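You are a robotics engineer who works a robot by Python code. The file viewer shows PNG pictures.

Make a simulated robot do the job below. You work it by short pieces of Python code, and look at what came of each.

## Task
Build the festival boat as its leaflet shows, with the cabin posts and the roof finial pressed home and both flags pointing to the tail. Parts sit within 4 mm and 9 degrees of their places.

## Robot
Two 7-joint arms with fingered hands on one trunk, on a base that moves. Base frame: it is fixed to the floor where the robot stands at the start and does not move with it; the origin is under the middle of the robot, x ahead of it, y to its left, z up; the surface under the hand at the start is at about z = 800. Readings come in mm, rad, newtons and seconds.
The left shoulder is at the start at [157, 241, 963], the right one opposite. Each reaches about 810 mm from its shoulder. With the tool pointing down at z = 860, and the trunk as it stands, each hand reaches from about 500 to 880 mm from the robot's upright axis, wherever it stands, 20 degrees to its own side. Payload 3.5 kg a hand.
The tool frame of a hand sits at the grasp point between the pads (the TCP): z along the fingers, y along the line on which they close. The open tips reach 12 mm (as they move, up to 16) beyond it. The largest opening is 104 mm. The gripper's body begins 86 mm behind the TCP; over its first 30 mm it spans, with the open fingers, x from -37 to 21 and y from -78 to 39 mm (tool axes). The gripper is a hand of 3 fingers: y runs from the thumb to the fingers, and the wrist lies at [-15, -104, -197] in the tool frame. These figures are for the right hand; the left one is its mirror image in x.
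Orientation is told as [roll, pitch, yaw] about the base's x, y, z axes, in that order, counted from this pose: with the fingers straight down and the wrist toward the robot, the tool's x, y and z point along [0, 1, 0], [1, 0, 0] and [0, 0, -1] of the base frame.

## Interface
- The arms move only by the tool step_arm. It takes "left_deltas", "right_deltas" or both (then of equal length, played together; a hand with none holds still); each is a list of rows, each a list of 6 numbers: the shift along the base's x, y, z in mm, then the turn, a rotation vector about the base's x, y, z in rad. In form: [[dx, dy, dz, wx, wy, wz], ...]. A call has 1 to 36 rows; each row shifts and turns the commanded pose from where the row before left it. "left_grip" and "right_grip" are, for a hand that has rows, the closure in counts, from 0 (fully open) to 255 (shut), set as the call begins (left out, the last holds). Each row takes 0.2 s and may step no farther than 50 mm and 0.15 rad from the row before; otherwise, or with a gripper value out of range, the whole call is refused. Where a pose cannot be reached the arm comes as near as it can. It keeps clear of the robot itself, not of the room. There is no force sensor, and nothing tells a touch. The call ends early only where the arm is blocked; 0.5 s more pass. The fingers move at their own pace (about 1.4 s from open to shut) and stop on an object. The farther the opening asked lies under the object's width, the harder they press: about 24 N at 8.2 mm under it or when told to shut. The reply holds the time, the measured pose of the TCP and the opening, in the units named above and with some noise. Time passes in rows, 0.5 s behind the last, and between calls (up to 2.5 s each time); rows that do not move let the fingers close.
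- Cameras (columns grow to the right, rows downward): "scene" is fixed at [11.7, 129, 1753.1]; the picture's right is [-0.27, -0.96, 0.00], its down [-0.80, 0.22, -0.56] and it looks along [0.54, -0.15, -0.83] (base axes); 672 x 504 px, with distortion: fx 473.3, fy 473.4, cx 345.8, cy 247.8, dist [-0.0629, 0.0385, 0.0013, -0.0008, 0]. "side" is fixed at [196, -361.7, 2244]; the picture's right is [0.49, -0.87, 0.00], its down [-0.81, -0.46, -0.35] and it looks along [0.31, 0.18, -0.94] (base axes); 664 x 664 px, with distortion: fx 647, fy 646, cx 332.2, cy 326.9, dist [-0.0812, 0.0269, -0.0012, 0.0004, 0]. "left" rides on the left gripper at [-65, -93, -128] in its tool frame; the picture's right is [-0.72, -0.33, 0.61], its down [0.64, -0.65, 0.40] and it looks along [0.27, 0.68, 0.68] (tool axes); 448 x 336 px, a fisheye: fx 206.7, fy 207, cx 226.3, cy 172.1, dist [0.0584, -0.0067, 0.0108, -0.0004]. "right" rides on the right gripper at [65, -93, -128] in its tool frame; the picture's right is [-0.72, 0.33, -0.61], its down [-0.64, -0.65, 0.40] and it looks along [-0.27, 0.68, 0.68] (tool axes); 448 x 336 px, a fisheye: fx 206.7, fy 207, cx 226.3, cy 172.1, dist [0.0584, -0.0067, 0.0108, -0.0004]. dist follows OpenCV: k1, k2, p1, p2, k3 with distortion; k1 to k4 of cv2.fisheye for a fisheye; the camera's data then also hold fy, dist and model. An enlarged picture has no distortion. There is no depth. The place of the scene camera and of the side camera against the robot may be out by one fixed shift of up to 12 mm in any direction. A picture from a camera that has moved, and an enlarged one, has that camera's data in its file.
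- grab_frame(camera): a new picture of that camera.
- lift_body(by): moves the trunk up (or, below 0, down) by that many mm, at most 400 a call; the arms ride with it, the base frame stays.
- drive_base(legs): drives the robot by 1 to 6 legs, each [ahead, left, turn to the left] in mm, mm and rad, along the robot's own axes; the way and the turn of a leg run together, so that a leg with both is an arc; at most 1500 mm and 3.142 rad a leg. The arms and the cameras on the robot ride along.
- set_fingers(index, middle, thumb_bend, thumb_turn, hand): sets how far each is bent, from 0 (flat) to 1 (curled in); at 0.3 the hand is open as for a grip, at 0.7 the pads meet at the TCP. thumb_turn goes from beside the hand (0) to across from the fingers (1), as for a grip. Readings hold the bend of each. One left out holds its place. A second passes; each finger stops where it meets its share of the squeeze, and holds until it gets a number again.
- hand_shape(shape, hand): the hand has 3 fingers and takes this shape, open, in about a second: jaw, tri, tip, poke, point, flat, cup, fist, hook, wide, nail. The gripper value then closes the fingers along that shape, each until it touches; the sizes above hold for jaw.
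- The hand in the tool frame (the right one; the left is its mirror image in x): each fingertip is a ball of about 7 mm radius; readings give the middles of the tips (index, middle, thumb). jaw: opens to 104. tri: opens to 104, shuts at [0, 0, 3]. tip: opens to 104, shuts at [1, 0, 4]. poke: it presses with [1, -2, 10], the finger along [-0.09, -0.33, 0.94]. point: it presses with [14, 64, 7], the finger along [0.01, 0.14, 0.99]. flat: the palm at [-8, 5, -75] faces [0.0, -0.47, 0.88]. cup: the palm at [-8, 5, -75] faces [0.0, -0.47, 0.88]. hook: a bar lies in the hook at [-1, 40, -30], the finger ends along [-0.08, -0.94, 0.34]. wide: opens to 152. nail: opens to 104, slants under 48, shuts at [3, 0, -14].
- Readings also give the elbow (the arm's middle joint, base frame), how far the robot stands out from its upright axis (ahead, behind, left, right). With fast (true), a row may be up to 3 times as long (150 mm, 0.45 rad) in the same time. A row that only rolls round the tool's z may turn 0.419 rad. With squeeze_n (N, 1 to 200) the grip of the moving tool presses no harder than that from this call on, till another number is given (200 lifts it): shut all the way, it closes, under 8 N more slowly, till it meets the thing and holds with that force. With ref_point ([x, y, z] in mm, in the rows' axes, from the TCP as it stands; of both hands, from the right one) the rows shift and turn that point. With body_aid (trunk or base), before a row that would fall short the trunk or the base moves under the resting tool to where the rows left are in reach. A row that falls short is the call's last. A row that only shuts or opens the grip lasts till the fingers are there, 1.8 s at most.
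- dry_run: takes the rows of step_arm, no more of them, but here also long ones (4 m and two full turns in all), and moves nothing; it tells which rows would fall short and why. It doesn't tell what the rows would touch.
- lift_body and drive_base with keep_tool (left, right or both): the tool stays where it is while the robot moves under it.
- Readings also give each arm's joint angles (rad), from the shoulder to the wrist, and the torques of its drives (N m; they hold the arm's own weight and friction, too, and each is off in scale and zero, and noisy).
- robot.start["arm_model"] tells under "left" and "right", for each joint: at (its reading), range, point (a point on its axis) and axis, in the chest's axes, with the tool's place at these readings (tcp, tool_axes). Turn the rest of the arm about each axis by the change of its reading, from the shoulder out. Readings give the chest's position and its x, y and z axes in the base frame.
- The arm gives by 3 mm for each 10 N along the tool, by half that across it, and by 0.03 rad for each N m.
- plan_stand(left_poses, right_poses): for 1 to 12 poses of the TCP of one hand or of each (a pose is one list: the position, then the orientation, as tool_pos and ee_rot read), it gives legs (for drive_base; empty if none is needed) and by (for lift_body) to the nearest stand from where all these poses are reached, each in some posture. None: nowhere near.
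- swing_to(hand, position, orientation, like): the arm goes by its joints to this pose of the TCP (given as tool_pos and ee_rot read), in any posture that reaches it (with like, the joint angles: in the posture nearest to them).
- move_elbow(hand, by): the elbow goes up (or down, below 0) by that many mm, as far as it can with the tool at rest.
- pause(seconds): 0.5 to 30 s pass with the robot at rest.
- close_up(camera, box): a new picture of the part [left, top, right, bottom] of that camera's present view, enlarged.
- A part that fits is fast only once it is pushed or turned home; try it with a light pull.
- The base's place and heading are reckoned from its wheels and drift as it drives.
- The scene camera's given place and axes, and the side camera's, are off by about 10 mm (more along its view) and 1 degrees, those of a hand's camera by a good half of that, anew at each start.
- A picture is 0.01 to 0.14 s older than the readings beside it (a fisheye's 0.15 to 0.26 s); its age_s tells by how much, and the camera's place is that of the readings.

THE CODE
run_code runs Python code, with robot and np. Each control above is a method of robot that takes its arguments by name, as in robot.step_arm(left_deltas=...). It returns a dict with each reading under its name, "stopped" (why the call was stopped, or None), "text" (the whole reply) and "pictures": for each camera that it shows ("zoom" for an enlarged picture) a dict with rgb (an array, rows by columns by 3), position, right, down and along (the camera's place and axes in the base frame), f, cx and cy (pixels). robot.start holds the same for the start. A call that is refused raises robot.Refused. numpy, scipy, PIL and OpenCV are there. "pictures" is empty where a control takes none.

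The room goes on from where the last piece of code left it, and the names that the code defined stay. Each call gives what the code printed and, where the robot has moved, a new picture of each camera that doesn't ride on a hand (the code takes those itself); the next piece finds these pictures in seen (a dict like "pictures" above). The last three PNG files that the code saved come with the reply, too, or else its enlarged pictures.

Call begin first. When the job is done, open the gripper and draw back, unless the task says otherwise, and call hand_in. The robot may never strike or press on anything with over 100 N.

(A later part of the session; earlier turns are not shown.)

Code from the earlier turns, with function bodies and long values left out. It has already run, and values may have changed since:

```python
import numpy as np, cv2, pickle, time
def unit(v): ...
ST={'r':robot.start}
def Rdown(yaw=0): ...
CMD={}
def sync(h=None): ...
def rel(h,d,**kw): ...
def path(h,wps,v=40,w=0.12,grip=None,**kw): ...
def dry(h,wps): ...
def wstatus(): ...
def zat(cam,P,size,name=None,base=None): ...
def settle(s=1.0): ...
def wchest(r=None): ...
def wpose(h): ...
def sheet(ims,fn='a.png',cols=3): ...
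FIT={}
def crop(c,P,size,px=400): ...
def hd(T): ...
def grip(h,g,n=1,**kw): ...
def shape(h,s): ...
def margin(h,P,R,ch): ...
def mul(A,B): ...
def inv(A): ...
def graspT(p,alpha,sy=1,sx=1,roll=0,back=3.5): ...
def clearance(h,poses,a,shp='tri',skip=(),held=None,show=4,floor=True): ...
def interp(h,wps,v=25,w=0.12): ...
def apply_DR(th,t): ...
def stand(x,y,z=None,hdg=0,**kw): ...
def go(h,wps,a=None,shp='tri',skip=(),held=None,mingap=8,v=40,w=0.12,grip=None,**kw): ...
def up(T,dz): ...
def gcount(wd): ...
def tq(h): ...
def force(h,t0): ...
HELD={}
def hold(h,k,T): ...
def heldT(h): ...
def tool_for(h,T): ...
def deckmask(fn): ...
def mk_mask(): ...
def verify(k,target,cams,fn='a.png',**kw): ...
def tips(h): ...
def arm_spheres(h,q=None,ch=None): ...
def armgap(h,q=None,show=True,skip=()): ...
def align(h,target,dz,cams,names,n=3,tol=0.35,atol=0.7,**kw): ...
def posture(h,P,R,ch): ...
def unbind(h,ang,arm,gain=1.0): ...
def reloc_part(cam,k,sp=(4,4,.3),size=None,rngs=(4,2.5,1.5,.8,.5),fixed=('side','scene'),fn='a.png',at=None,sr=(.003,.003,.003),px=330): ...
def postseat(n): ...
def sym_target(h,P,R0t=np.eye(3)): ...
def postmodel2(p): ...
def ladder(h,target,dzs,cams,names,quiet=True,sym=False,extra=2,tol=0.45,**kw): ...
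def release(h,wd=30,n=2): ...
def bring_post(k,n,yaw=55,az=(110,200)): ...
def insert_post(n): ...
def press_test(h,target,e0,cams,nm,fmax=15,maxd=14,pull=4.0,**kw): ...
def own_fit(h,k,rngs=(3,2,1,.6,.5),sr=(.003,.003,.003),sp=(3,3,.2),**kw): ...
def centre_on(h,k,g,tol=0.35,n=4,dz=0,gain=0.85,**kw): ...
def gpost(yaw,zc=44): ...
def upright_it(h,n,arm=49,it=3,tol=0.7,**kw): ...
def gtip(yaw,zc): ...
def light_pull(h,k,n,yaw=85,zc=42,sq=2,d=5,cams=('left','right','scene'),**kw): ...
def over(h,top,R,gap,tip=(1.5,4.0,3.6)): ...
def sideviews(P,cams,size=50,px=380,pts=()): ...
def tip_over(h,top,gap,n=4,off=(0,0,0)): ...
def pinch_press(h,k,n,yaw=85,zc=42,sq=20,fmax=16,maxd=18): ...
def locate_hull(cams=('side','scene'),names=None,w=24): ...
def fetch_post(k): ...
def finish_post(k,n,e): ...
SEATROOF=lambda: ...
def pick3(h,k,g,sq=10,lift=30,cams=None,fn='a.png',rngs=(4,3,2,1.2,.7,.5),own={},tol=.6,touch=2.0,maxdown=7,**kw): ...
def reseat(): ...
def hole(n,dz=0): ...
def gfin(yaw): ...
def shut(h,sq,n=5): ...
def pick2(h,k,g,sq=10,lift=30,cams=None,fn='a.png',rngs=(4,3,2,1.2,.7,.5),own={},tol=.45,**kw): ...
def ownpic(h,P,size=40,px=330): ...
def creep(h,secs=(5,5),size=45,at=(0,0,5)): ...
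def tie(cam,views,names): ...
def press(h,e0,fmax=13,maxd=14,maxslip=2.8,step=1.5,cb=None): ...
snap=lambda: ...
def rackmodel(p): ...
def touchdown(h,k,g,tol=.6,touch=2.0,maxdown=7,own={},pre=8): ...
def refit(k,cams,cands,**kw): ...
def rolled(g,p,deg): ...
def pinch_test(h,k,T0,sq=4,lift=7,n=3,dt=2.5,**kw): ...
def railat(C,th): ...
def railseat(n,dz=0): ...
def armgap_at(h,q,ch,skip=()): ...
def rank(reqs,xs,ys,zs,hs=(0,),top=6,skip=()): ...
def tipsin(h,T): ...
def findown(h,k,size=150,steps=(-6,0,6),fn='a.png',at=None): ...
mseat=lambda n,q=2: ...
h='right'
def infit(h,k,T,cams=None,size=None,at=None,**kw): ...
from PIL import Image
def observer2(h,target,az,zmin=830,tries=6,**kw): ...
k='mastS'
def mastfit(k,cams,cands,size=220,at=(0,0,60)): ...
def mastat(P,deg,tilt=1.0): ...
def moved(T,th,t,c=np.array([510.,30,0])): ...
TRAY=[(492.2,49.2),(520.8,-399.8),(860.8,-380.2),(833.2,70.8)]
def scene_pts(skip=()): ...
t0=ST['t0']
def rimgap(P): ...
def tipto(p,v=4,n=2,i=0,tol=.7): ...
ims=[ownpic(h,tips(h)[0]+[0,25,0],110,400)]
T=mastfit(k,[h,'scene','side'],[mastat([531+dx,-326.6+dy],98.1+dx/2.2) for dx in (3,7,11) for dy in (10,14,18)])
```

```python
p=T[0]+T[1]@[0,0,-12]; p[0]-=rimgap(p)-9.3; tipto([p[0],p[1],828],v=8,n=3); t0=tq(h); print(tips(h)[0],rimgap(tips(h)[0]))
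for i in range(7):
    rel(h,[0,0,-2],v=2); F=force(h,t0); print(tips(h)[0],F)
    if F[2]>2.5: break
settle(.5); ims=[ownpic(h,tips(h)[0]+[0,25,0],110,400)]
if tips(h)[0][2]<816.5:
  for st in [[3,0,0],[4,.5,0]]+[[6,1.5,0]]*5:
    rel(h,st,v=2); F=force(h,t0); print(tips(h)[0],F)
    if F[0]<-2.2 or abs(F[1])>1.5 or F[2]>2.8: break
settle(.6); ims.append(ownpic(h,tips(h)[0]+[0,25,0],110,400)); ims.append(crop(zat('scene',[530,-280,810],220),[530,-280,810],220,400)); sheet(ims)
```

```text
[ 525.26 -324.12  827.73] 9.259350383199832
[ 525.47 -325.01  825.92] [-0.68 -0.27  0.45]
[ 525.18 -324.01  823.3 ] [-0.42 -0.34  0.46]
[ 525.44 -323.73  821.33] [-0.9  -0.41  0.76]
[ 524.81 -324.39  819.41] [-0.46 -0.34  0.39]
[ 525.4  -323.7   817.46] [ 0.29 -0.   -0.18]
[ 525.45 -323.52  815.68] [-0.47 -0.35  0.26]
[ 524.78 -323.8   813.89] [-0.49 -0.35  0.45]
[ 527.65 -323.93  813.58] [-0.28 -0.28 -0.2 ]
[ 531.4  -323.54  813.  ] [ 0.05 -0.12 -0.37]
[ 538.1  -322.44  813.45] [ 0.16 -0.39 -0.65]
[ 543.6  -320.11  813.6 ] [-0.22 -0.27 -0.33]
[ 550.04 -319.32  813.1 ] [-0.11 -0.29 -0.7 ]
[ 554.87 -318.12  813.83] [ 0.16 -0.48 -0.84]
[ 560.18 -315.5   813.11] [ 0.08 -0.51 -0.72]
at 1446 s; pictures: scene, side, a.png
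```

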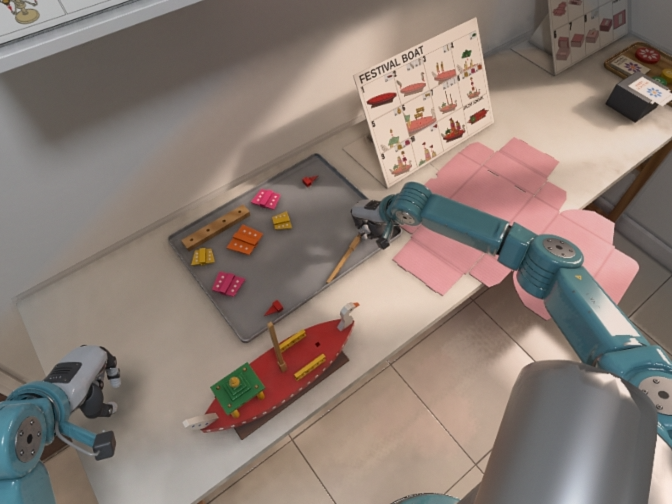

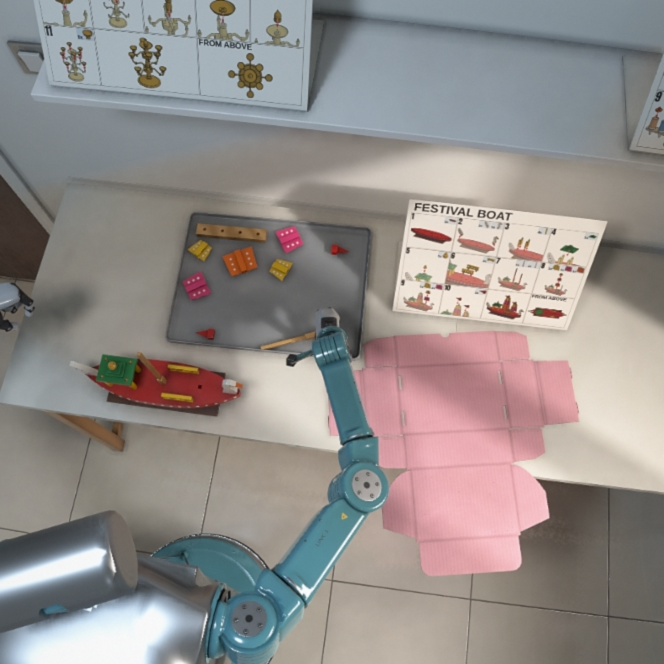

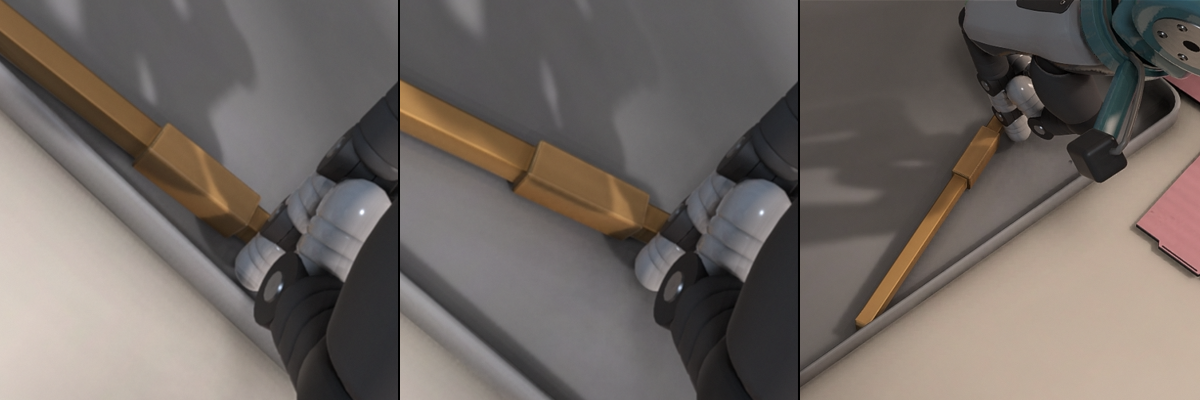

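```python
rel(h,[-4,0,3],v=3); rel(h,[0,0,30],v=10); settle(.6)
T=mastfit(k,[h,'scene','side'],[mastat([509+143*np.sin(np.radians(a)),-171-143*np.cos(np.radians(a))],90+a) for a in (20,22,24,26)]); FIT[k]=T
for zz in (-20,0,35,60,100,143): p=T[0]+T[1]@[0,0,zz]; print(zz,p,'%.1f'%rimgap(p))
g=graspT([2.2,0,90],0,1); S=mul(mseat('fore'),g); print(S[1]); clearance(h,[S],20,'tri',skip=(k,))
rank([(h,*S),(h,*up(S,60))],(-380,-320,-260,-200,-140),range(0,501,50),(1110,1170),hs=(0,-.5),top=6)
g2=graspT([2.2,0,90],0,-1); S2=mul(mseat('fore'),g2); clearance(h,[S2],20,'tri',skip=(k,))
rank([(h,*S2),(h,*up(S2,60))],(-260,-200,-140),range(-250,101,50),(1110,1170),top=4)
g1=graspT([2.2,0,58],0,1)
for hdg in (20,10,0):
  for P0 in ((545,-330),(580,-320)):
    Tm=mastat(P0,hdg); print(hdg,P0,'%.2f %.2f'%(margin(h,*mul(Tm,g1),wchest()),margin(h,*mul(Tm,g2),wchest())))
```

```text
0.69 [ 567.54 -301.49  810.88] hd 114.3 [-0.03  0.02  1.  ] [178, 275, 258] [363, 379, 289]
-20 [ 575.78 -319.7   811.43] 60.0
0 [ 567.54 -301.49  810.88] 52.9
35 [ 553.12 -269.61  809.93] 40.5
60 [ 542.81 -246.84  809.25] 31.7
100 [ 526.33 -210.41  808.16] 17.6
143 [ 508.61 -171.25  806.99] 2.4
[[ 0.    0.04  1.  ]
 [ 0.   -1.    0.04]
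 [ 1.    0.    0.  ]]
 gaps: swan 26.7 (middle @0), mastL 43.0 (thumb @0), rail2 58.1 (thumb @0), rail1 65.7 (middle @0)
  stand (-140, 500, 1170, 0) margin 0.53 armgap 130 hull
  stand (-140, 500, 1110, -0.5) margin 0.51 armgap 130 hull
  stand (-140, 300, 1170, -0.5) margin 0.55 armgap 131 hull
  stand (-200, 500, 1170, 0) margin 0.52 armgap 130 hull
  stand (-200, 500, 1110, 0) margin 0.58 armgap 130 hull
  stand (-200, 350, 1170, -0.5) margin 0.5 armgap 131 hull
 gaps: swan 35.2 (thumb @0), mastL 37.5 (middle @0), rail2 48.7 (index @0), rail1 60.2 (index @0)
  stand (-140, -150, 1170, 0) margin 0.52 armgap 159 swan
  stand (-200, -50, 1170, 0) margin 0.52 armgap 159 swan
  stand (-200, -100, 1170, 0) margin 0.6 armgap 159 swan
  stand (-200, -150, 1170, 0) margin 0.62 armgap 159 swan
20 (545, -330) -9.00 -9.00
20 (580, -320) -9.00 -9.00
10 (545, -330) -9.00 -9.00
10 (580, -320) -9.00 -9.00
0 (545, -330) -9.00 -9.00
0 (580, -320) -9.00 -9.00
at 1448 s; pictures: scene, side, a.png
```

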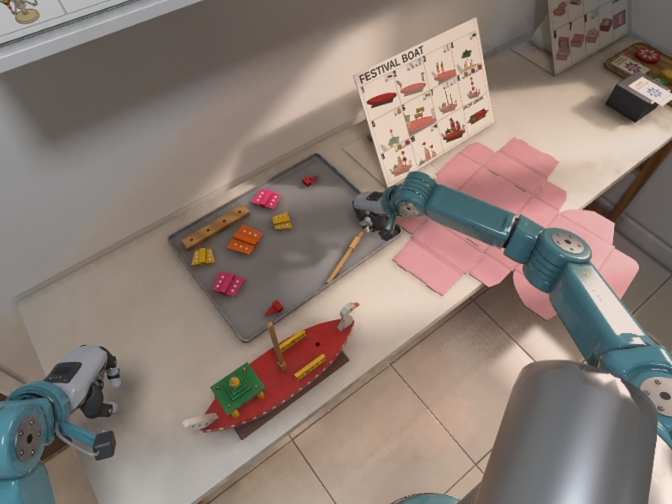

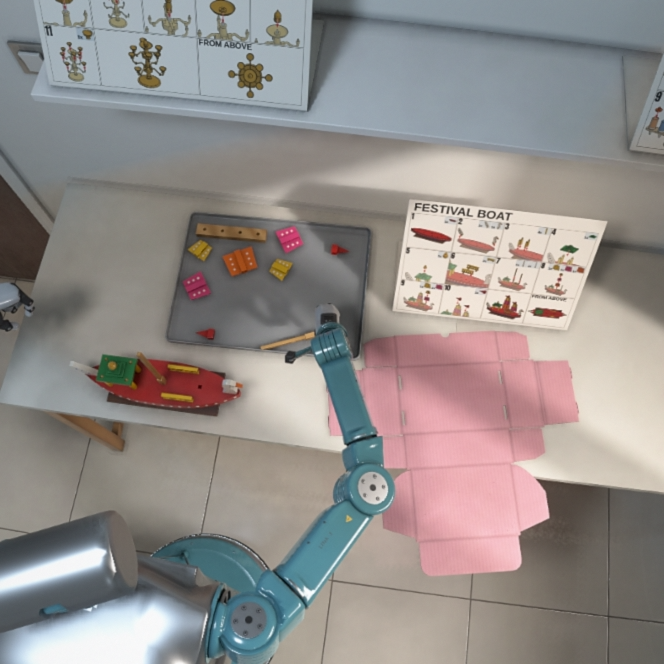

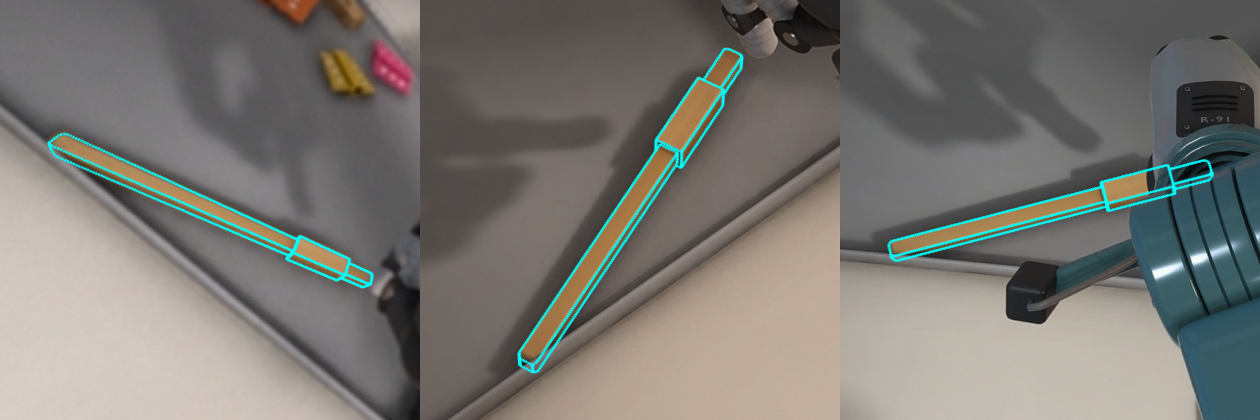

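```python
nrm=lambda T:np.array([np.sin(np.radians(hd(T))),-np.cos(np.radians(hd(T))),0])   # to the mast's right
p=T[0]+T[1]@[0,0,56]-15*nrm(T); tipto([p[0],p[1],830],v=10); tipto([p[0],p[1],814.2]); print(tips(h)[0],rimgap(tips(h)[0])); t0=tq(h)
for i in range(4):
    rel(h,[8.5,1.5,0],v=2); F=force(h,t0); print(tips(h)[0],F)
    if F[0]<-2.2 or F[2]>2.8: break
settle(.6); b=tips(h)[0]
def cands_at(b,hs,zs):
    out=[]
    for a in hs:
        u=np.array([np.cos(np.radians(a)),np.sin(np.radians(a)),0]); n=np.array([u[1],-u[0],0])
        for zz in zs: out.append(mastat(b+10.5*n-zz*u,a))
    return out
T=mastfit(k,[h,'scene'],cands_at(b,range(90,121,4),(50,56))); FIT[k]=T; print(T[0]+T[1]@[0,0,35])
```

```text
[ 530.84 -256.8   813.13] 19.111841196867132
[ 539.13 -254.33  813.92] [ 0.02  0.01 -0.51]
[ 546.55 -254.18  813.29] [-0.09 -0.33 -0.34]
[ 554.89 -252.7   814.55] [ 0.25 -0.13 -0.41]
[ 565.74 -251.61  813.04] [ 0.31 -0.33 -0.86]
 0.67 [ 599.28 -286.79  811.54] hd 119.2 [-0.03  0.02  1.  ] [146, 132] [196, 217]
[ 582.19 -256.27  810.33]
at 1460 s; pictures: scene, side, a.png
```

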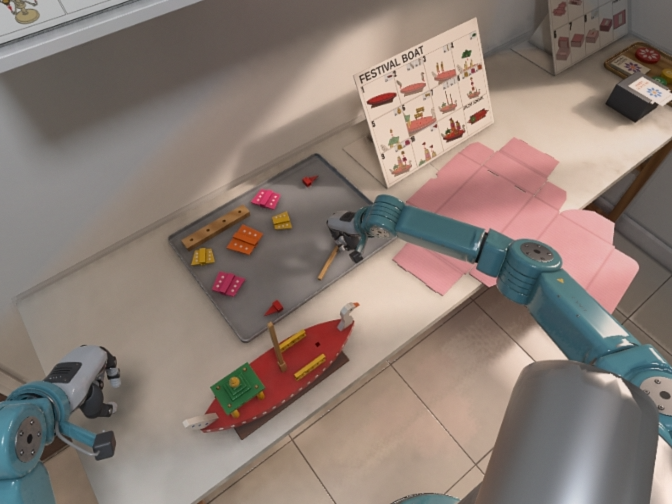

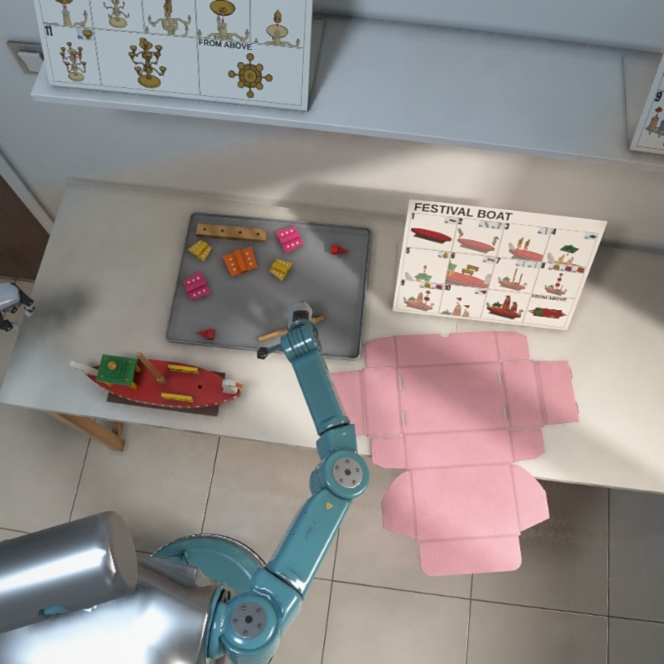

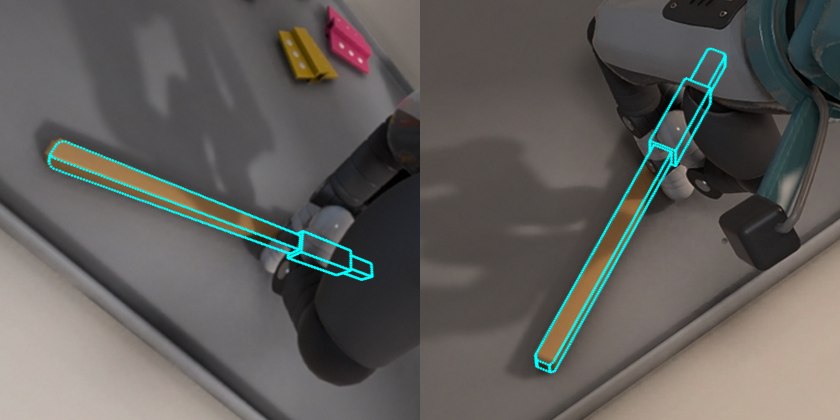

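```python
def sweep(T,a1,rad=72,start=False):
    C=T[0]+T[1]@[0,0,35]; a0=hd(T); pt=lambda a,z=813.8:np.array([C[0]+rad*np.cos(np.radians(a+8.4)),C[1]+rad*np.sin(np.radians(a+8.4)),z])
    if start:
        rel(h,[-5,-2,18],v=8); tipto(pt(a0+4,831),v=12,n=1); tipto(pt(a0+4))
    P,R=CMD[h]; off=P-tips(h)[0]; off[2]=P[2]-813.8-(tips(h)[0][2]-813.8)
    path(h,[(pt(a)+off,R) for a in np.linspace(a0,a1,max(2,int(abs(a1-a0)/6)+1))[1:]],v=4); settle(.6)
    b=tips(h)[0]; print(b,force(h,t0))
    return mastfit(k,[h,'scene','side'],cands_at(b,np.arange(a1-6,a1+13,3),(101,107,113)))
T=sweep(T,65,start=True); FIT[k]=T; print(T[0]+T[1]@[0,0,35])
T=sweep(T,10); FIT[k]=T; print(T[0]+T[1]@[0,0,35])
T=sweep(T,-55); FIT[k]=T; print(T[0]+T[1]@[0,0,35])
```

```text
[ 601.1  -184.89  812.95] [ 0.86 -0.23 -1.5 ]
 0.61 [ 571.03 -283.28  810.91] hd 65.3 [0.01 0.02 1.  ] [123, 124, 177] [249, 238, 205]
[ 585.68 -251.5   810.13]
!! off:  [-47.38  43.7   -1.47] 0.001
time_s: 1471.4
left_tool_pos: [273.7, 402.9, 1079.1]
left_ee_rot: [0.0, -0.001, -0.125]
left_gripper_width: 20.7
left_shape: tip
left_bend: [0.62, 0.93, 0.62, 1.0]
left_fingertips: [[-0.8, 17.3, 4.3], [8.8, -4.9, -47.1], [0.0, -18.4, 2.8]]
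left_joint angles: [1.349, 0.862, -0.4, 1.682, 1.286, -1.77, 0.009]
left_joint torques: [14.81, 2.72, 5.27, 2.2, 0.04, 0.56, -0.01]
left_elbow: [-20.5, 429.9, 1070.2]
right_tool_pos: [635.5, 67.7, 815.5]
right_ee_rot: [-0.004, 0.003, 0.567]
right_gripper_width: 0.1
right_shape: poke
right_bend: [0.71, 0.93, 1.0, 1.0]
right_fingertips: [[3.3, 0.0, 2.8], [-9.0
Traceback (most recent call last):
  File "code192", line 10, in <module>
    T=sweep(T,10); FIT[k]=T; print(T[0]+T[1]@[0,0,35])
  File "code192", line 6, in sweep
    path(h,[(pt(a)+off,R) for a in np.linspace(a0,a1,max(2,int(abs(a1-a0)/6)+1))[1:]],v=4); settle(.6)
    ~~~~^^^^^^^^^^^^^^^^^^^^^^^^^^^^^^^^^^^^^^^^^^^^^^^^^^^^^^^^^^^^^^^^^^^^^^^^^^^^^^^^^^
RuntimeError: move fell short
at 1471 s; pictures: scene, side, a.png
```

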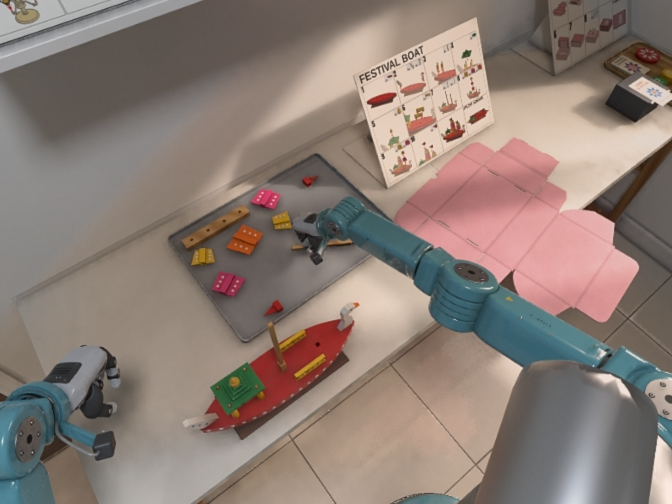

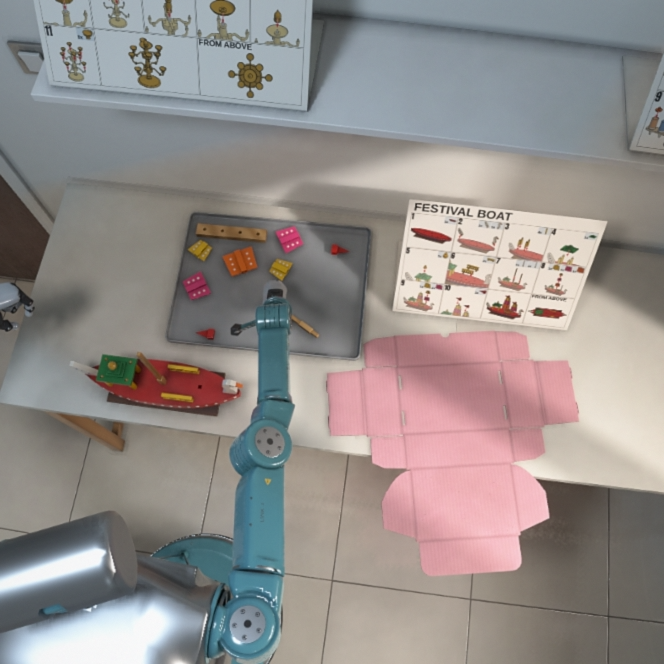

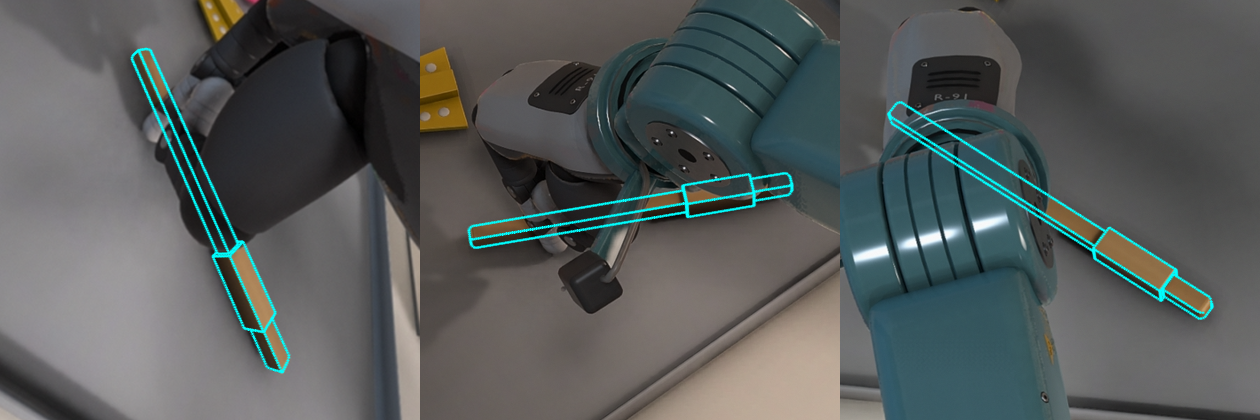

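```python
print(ST['r']['stopped']); sync(h); rel(h,[-12,4,8],v=6); rel(h,[-70,0,60],v=20)
stand(-50,-50,1135,hdg=0); settle(); armgap(h); armgap('left')
T=mastfit(k,['scene','side'],[mastat(np.array([585.7,-251.5])-35*np.array([np.cos(np.radians(a)),np.sin(np.radians(a))]),a) for a in range(50,68,3)]); FIT[k]=T
s,d=findown(h,k,size=200,steps=(-4,0,4),at=(0,0,40),fn='b.png')
```

```text
None
 base [-56.66 -46.54  -0.  ] chest z 1135.0
 arm right swan 157, floor 206, hull 214
 arm left tail 232, shelf 247, roof 262
 0.58 [ 569.46 -281.91  811.01] hd 61.4 [-0.    0.02  1.  ] [300, 74] [376, 266]
 found 0.72 drift [-0.47 -0.19 -0.04] -0.29 deg
at 1476 s; pictures: scene, side, a.png, b.png
```

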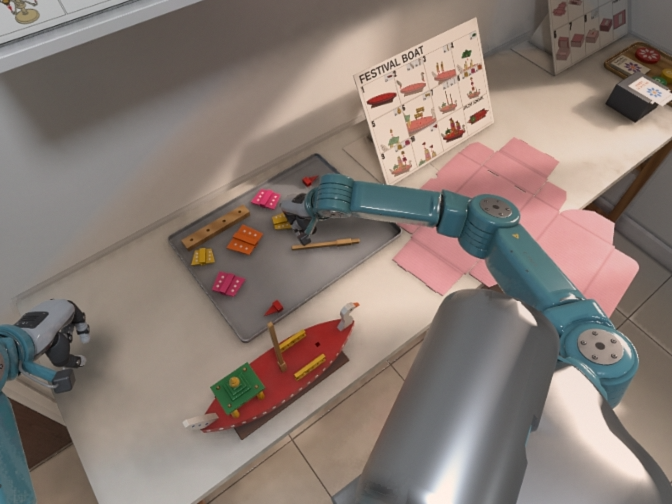

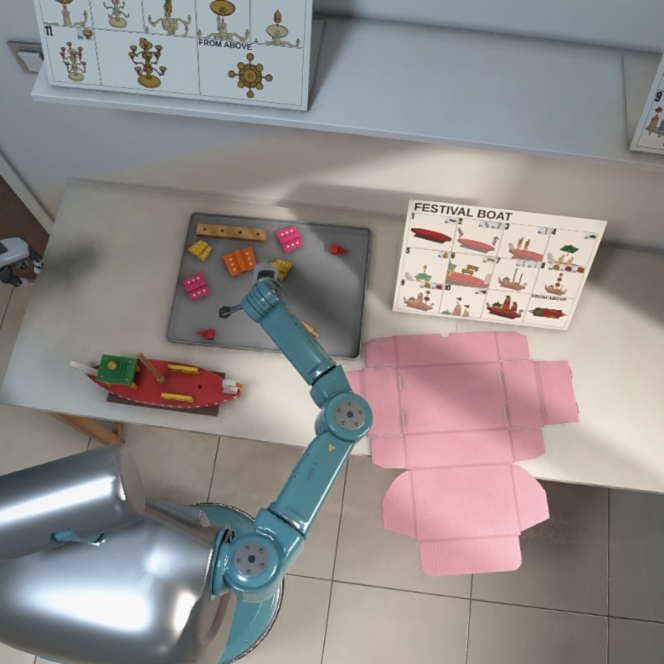

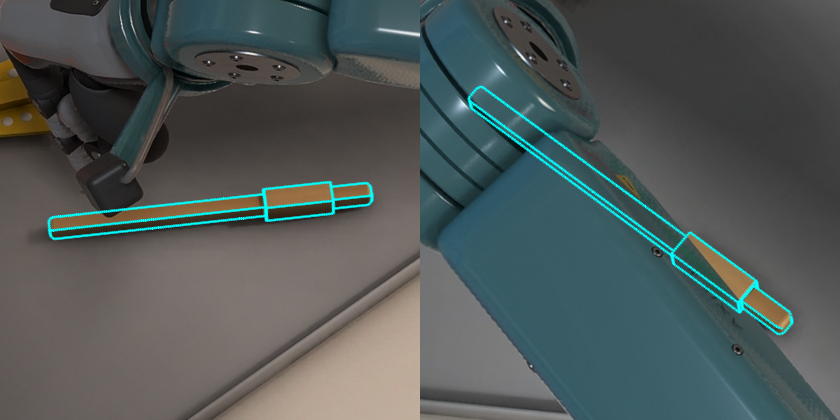

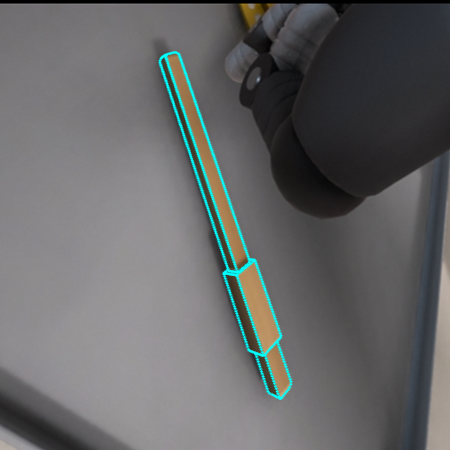

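```python
apply_DR(0,d); print(margin(h,np.array([665,-250,817.]),wpose(h)[1],wchest()))
T=sweep(T,10,start=True); FIT[k]=T; print(T[0]+T[1]@[0,0,35])
T=sweep(T,-30); FIT[k]=T; print(T[0]+T[1]@[0,0,35])
T=sweep(T,-65); FIT[k]=T; print(T[0]+T[1]@[0,0,35]); armgap(h)
```

```text
0.5927538374614493
[ 655.4  -226.52  810.91] [ 0.53  0.08 -0.41]
 0.52 [ 558.06 -257.62  811.84] hd 10.7 [ 0.03 -0.03  1.  ] [156, 174, 0] [232, 255, 153]
[ 592.44 -251.15  810.83]
[ 659.69 -278.    815.63] [ 0.12 -0.05 -0.54]
 0.69 [ 566.09 -239.16  811.54] hd -29.2 [ 0.01 -0.04  1.  ] [174, 145, 149] [210, 280, 191]
[ 596.64 -256.21  810.49]
[ 637.37 -318.47  814.47] [ 0.06  0.21 -0.24]
 0.69 [ 583.21 -229.87  809.95] hd -65.0 [-0.02 -0.01  1.  ] [200, 227, 114] [266, 282, 234]
[ 598.03 -261.58  810.03]
 arm right rim 158, floor 170, leaflet 174
at 1497 s; pictures: scene, side, a.png
```

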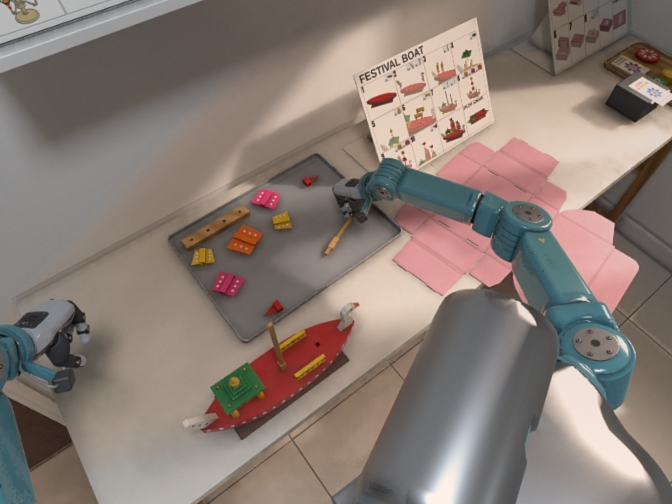

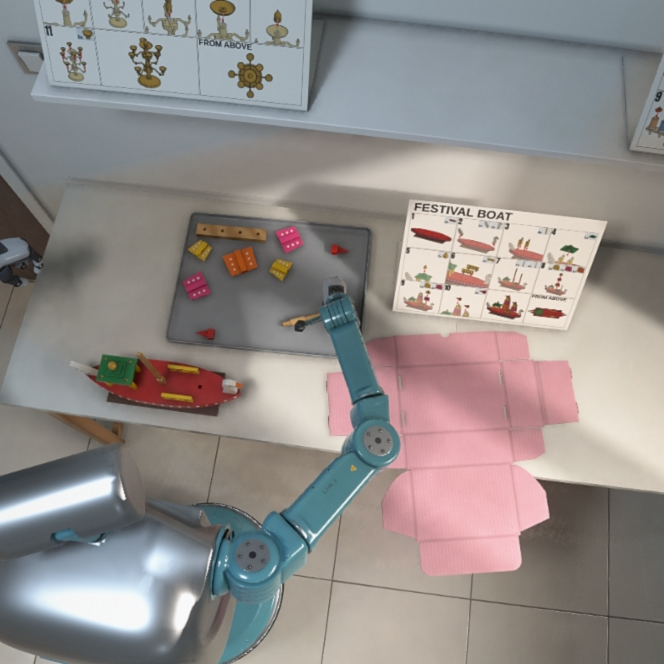

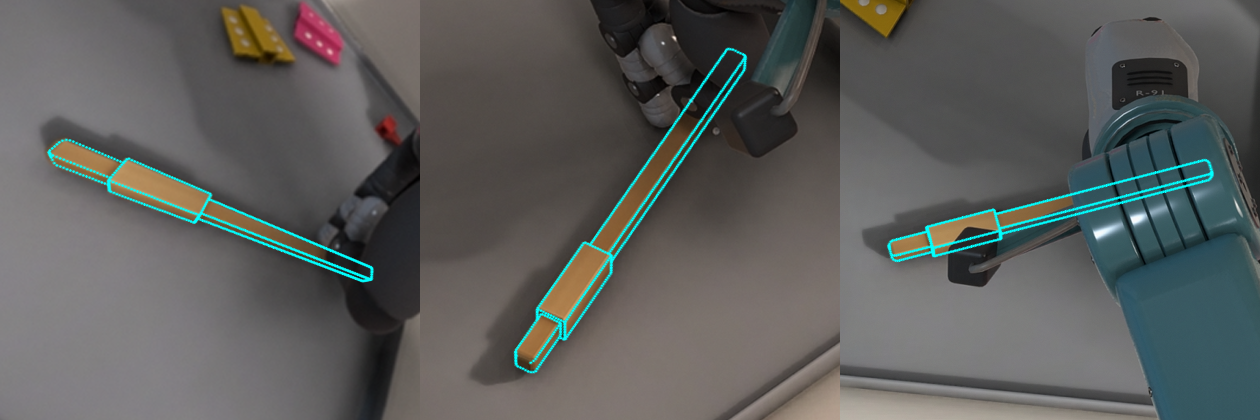

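```python
rel(h,[6,3,10],v=6); rel(h,[0,0,50],v=20); shape(h,'tri'); grip(h,gcount(22),n=6,squeeze_n=10)
FIT[k]=mastat(T[0],hd(T)); g=graspT([2.6,0,88],0,-1); A=mul(FIT[k],g); A=(A[0],Rdown(hd(T)+90)); g=mul(inv(FIT[k]),A); print(margin(h,*A,wchest()))
go(h,[up(A,35)],shp='tri',mingap=10,v=15); settle(.8); s,d=findown(h,k,size=190,steps=(-3,0,3),at=(0,0,40),fn=None); FIT[k]=(FIT[k][0]-d,FIT[k][1])
own=dict(size=170,at=(0,0,40),sr=(.003,.003,.02))
T0=touchdown(h,k,g,own=own,touch=2.2); print(tipsin(h,T0))
r=shut(h,6); settle(.5); print(ST['r']['right_fingertips'],ST['r']['right_gripper_width'],force(h,ST['t0']))
T1=own_fit(h,k,**own); g2=mul(inv(T1),wpose(h)); print(T1[0]-T0[0]); rel(h,[0,0,10],v=3); grip(h,255,n=4,squeeze_n=11); settle(1); T=mul(wpose(h),inv(g2)); ims=[]
for i in range(3):
    if i: settle(3)
    T,im=infit(h,k,T,[h,'scene','side'],size=200,at=(0,0,60),rngs=(5,3,2,1,.6,.5)); ims.append(im); print('%.2f'%hd(T),ST['r']['right_fingertips'])
Image.fromarray(ims[-1]).save('a.png')
```

```text
0.8153675116106612
 gaps: mastS 29.1 (index @3), floor 35.1 (index @3), rim 75.8 (thumb @3)
 found 0.73 drift [0.15 0.91 0.02] -0.21 deg
  centre [ 0.88  0.39 -3.16] tool axes [-0.01  0.96  3.16]
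  centre [ 0.12  1.1  -0.23] tool axes [0.95 0.57 0.23]
  centre [-0.58  0.15 -0.1 ] tool axes [ 0.38 -0.46  0.1 ]
 touch ['0.9', '-0.8', '0.5', '2.2', '1.5', '3.9'] off [0.85 0.83 0.54] tips z [8.13 7.53 9.3 ] F [-0.24 -0.7   3.2 ]
[array([  3.01, -19.47,  79.67]), array([  2.71, -19.37,  96.98]), array([ 4.3 , 17.17, 86.33])]
[[7.7, 8.3, 4.6], [-9.3, 8.6, 4.0], [-0.1, -10.8, 3.1]] 3.7 [-0.94 -0.33  3.24]
[-1.71 -1.28 -0.04]
 P [ 578.2  -233.57  815.72] x [-0.01  0.03  1.  ] tips in part [ 1.91 -8.97 79.38] [  2.78 -10.87  96.13] [ 2.52  8.16 87.9 ] ['199/240', '204/282', '193/244'] 4.8
-62.31 [[8.6, 6.8, 4.1], [-8.0, 9.5, 2.7], [-0.7, -9.9, 3.1]]
 P [ 580.56 -232.32  814.95] x [-0.01  0.04  1.  ] tips in part [ 3.11 -8.59 79.08] [  2.98 -10.87  95.93] [ 3.25  8.58 87.67] ['210/255', '198/282', '192/248'] 5.0
-63.92 [[8.8, 6.9, 3.2], [-8.0, 9.5, 2.7], [-0.1, -10.1, 2.5]]
 P [ 580.34 -232.12  815.27] x [-0.01  0.04  1.  ] tips in part [ 2.94 -8.62 79.34] [  2.85 -10.89  96.2 ] [ 3.09  8.56 87.92] ['198/256', '199/283', '191/248'] 5.0
-63.87 [[8.8, 6.9, 3.2], [-8.0, 9.5, 2.7], [-0.1, -10.1, 2.5]]
at 1525 s; pictures: scene, side, a.png
```

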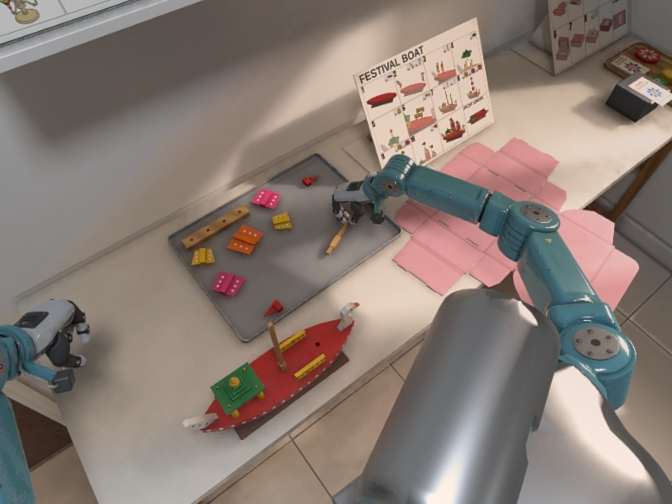

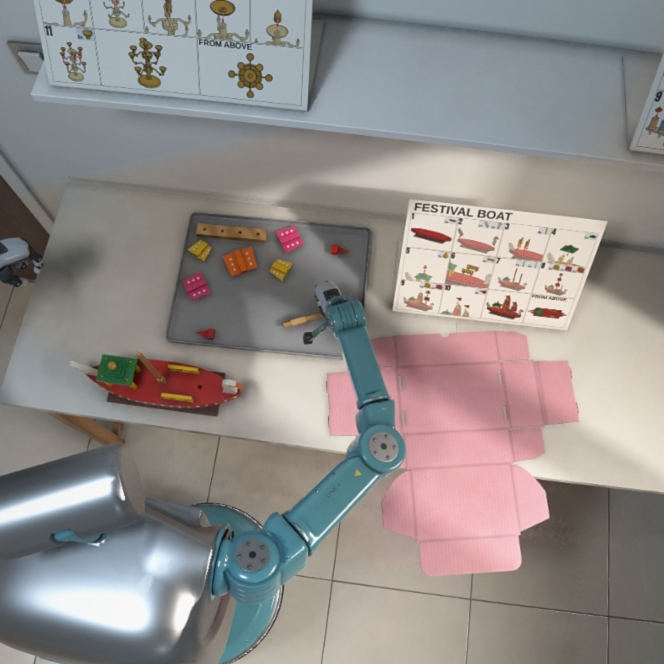

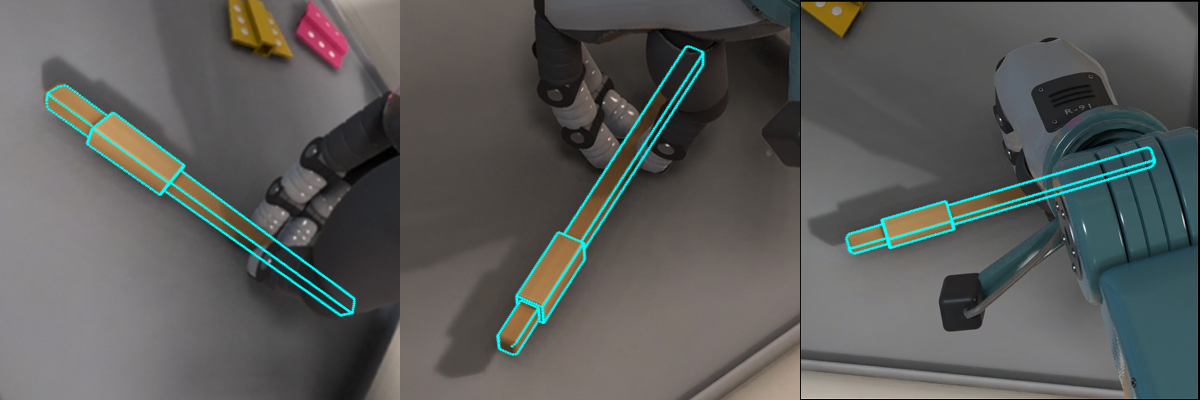

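```python
for i in range(4):
    settle(3); T,im=infit(h,k,T,[h,'scene','side'],size=200,at=(0,0,60)); print('%.2f'%hd(T),ST['r']['right_fingertips'])
Image.fromarray(im).save('a.png')
```

```text
P [ 580.63 -232.3   814.9 ] x [-0.01  0.04  1.  ] tips in part [ 3.17 -8.56 79.05] [  3.05 -10.84  95.9 ] [ 3.32  8.61 87.64] ['211/255', '199/282', '197/248'] 5.0
-63.93 [[8.8, 6.9, 3.2], [-8.0, 9.5, 2.7], [-0.1, -10.1, 2.5]]
 P [ 579.7  -232.66  815.2 ] x [-0.02  0.04  1.  ] tips in part [ 2.77 -8.84 79.22] [  2.62 -10.97  96.09] [ 3.11  8.4  87.66] ['195/256', '199/282', '192/246'] 4.3
-63.42 [[8.8, 6.9, 3.2], [-8.0, 9.5, 2.7], [-0.1, -10.1, 2.5]]
 P [ 579.78 -232.53  815.47] x [-0.01  0.03  1.  ] tips in part [ 3.03 -8.61 79.26] [  2.99 -10.71  96.14] [ 3.31  8.65 87.67] ['200/240', '203/283', '192/246'] 4.4
-63.33 [[8.8, 6.9, 3.2], [-8.0, 9.5, 2.7], [-0.1, -10.1, 2.5]]
 P [ 579.78 -232.53  815.44] x [-0.01  0.03  1.  ] tips in part [ 3.14 -8.54 79.29] [  3.13 -10.64  96.16] [ 3.43  8.72 87.69] ['201/241', '205/283', '194/246'] 4.4
-63.31 [[8.8, 6.9, 3.2], [-8.0, 9.5, 2.7], [-0.1, -10.1, 2.5]]
at 1537 s; pictures: scene, side, a.png
```

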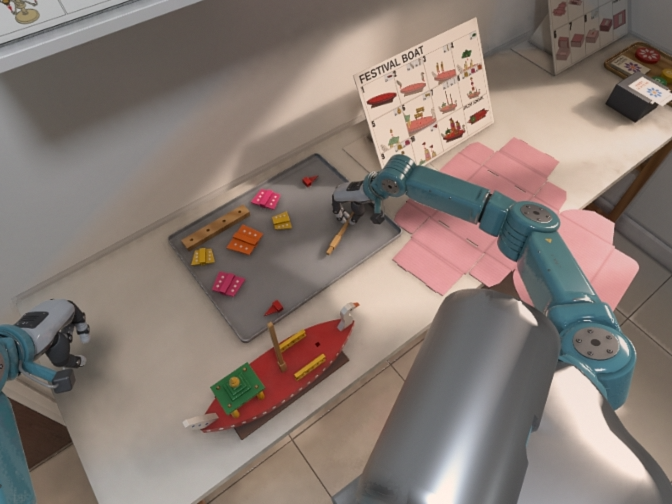

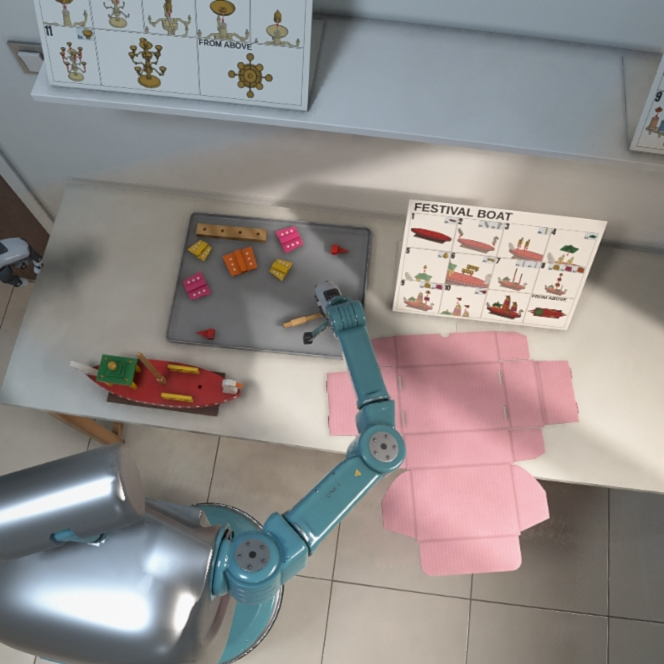

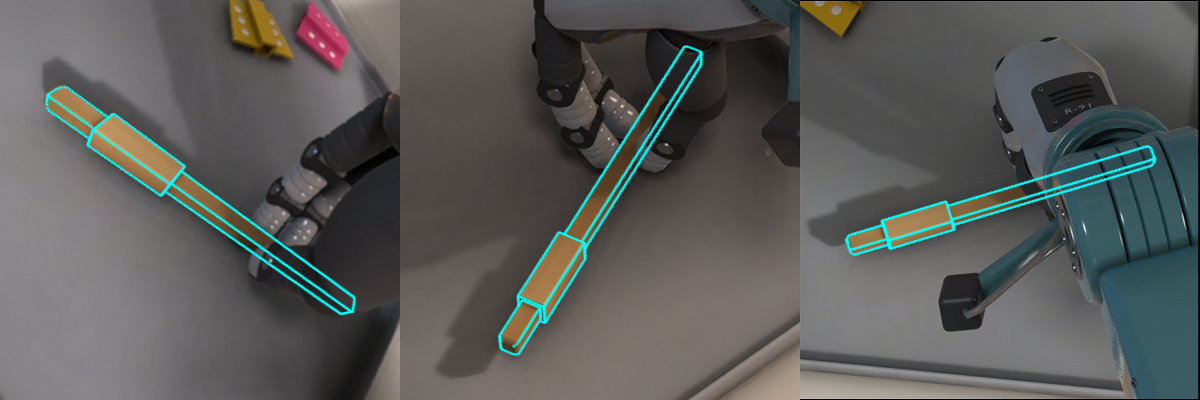

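```python
hold(h,k,T); FIT[k]=T; P,R=wpose(h); Tt=mseat('fore'); S=tool_for(h,Tt)
go(h,[(P+[0,0,130],R)],a=10,shp='tri',held=HELD[h],mingap=2,v=20)
go(h,[([630,-210,1000],S[1])],a=10,shp='tri',held=HELD[h],v=25,w=.08,mingap=15); armgap(h); settle(.5)
T,im=infit(h,k,heldT(h),[h,'scene','side'],size=200,at=(0,0,60)); hold(h,k,T); FIT[k]=T
stand(-190,-100,1165,hdg=0); settle(); armgap(h); armgap('left'); wstatus()
O=observer2('left',hole('fore',8),(115,150),el=(22,42),dist=(150,250),other=[S,up(S,40),up(S,100)],ao=12,gap=35,near=2)
if O: print(dry('left',[O])); clearance('left',interp('left',[O]),18,'tip')
Image.fromarray(im).save('a.png')
```

```text
gaps: floor 5.2 (part @0), rim 31.9 (part @0), leaflet 95.8 (part @0)
 gaps: floor 81.4 (part @12), y2 96.2 (part @16), rim 101.9 (part @8)
 arm right swan 162, floor 167, rim 175
 P [ 641.02 -212.02  912.15] x [-1.   -0.01 -0.01] tips in part [ 4.55 -8.65 79.12] [ 4.98 -9.53 95.5 ] [ 5.77  9.62 87.64] ['159/246', '111/156', '152/213'] 4.5
 base [-190.72 -105.02   -0.  ] chest z 1162.0
 arm right floor 200, swan 229, hull 267
 arm left tail 303, roof 317, finial 326
left [ 360.67  216.98 1107.6 ] x [0.5  0.87 0.  ] y [ 0.87 -0.5   0.  ] z [ 0. -0. -1.] w 20.7 
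   q [ 1.34  0.83 -0.4   1.64  1.26 -1.78 -0.02] elb [ 104.72  358.15 1097.4 ]
right [ 496.95 -266.87 1028.5 ] x [-0.03  0.02 -1.  ] y [-0.04  1.    0.03] z [ 1.    0.04 -0.03] w 5.1 
   q [ 1.18  0.83 -1.15  1.68  0.05 -0.09 -0.38] elb [  92.03 -541.6  1050.6 ]
base [-190.81 -104.99   -0.  ] chest [-129.22 -105.98 1161.9 ] t 1548.4
 observer [473.18  87.21 948.  ] cam [ 303.98  108.71 1003.95] az 115 el 37 d 240 margin 0.87 rot 0.61
every row is in reach
left fingertips at the last pose, as now bent (base frame): [[423.0, 264.0, 950.0], [386.0, 271.0, 991.0], [394.0, 281.0, 940.0]]
 gaps: finial 40.8 (thumb @10), mastL 48.8 (palm @10), roof 50.5 (thumb @10), post0 58.0 (thumb @10)
at 1548 s; pictures: scene, side, a.png
```

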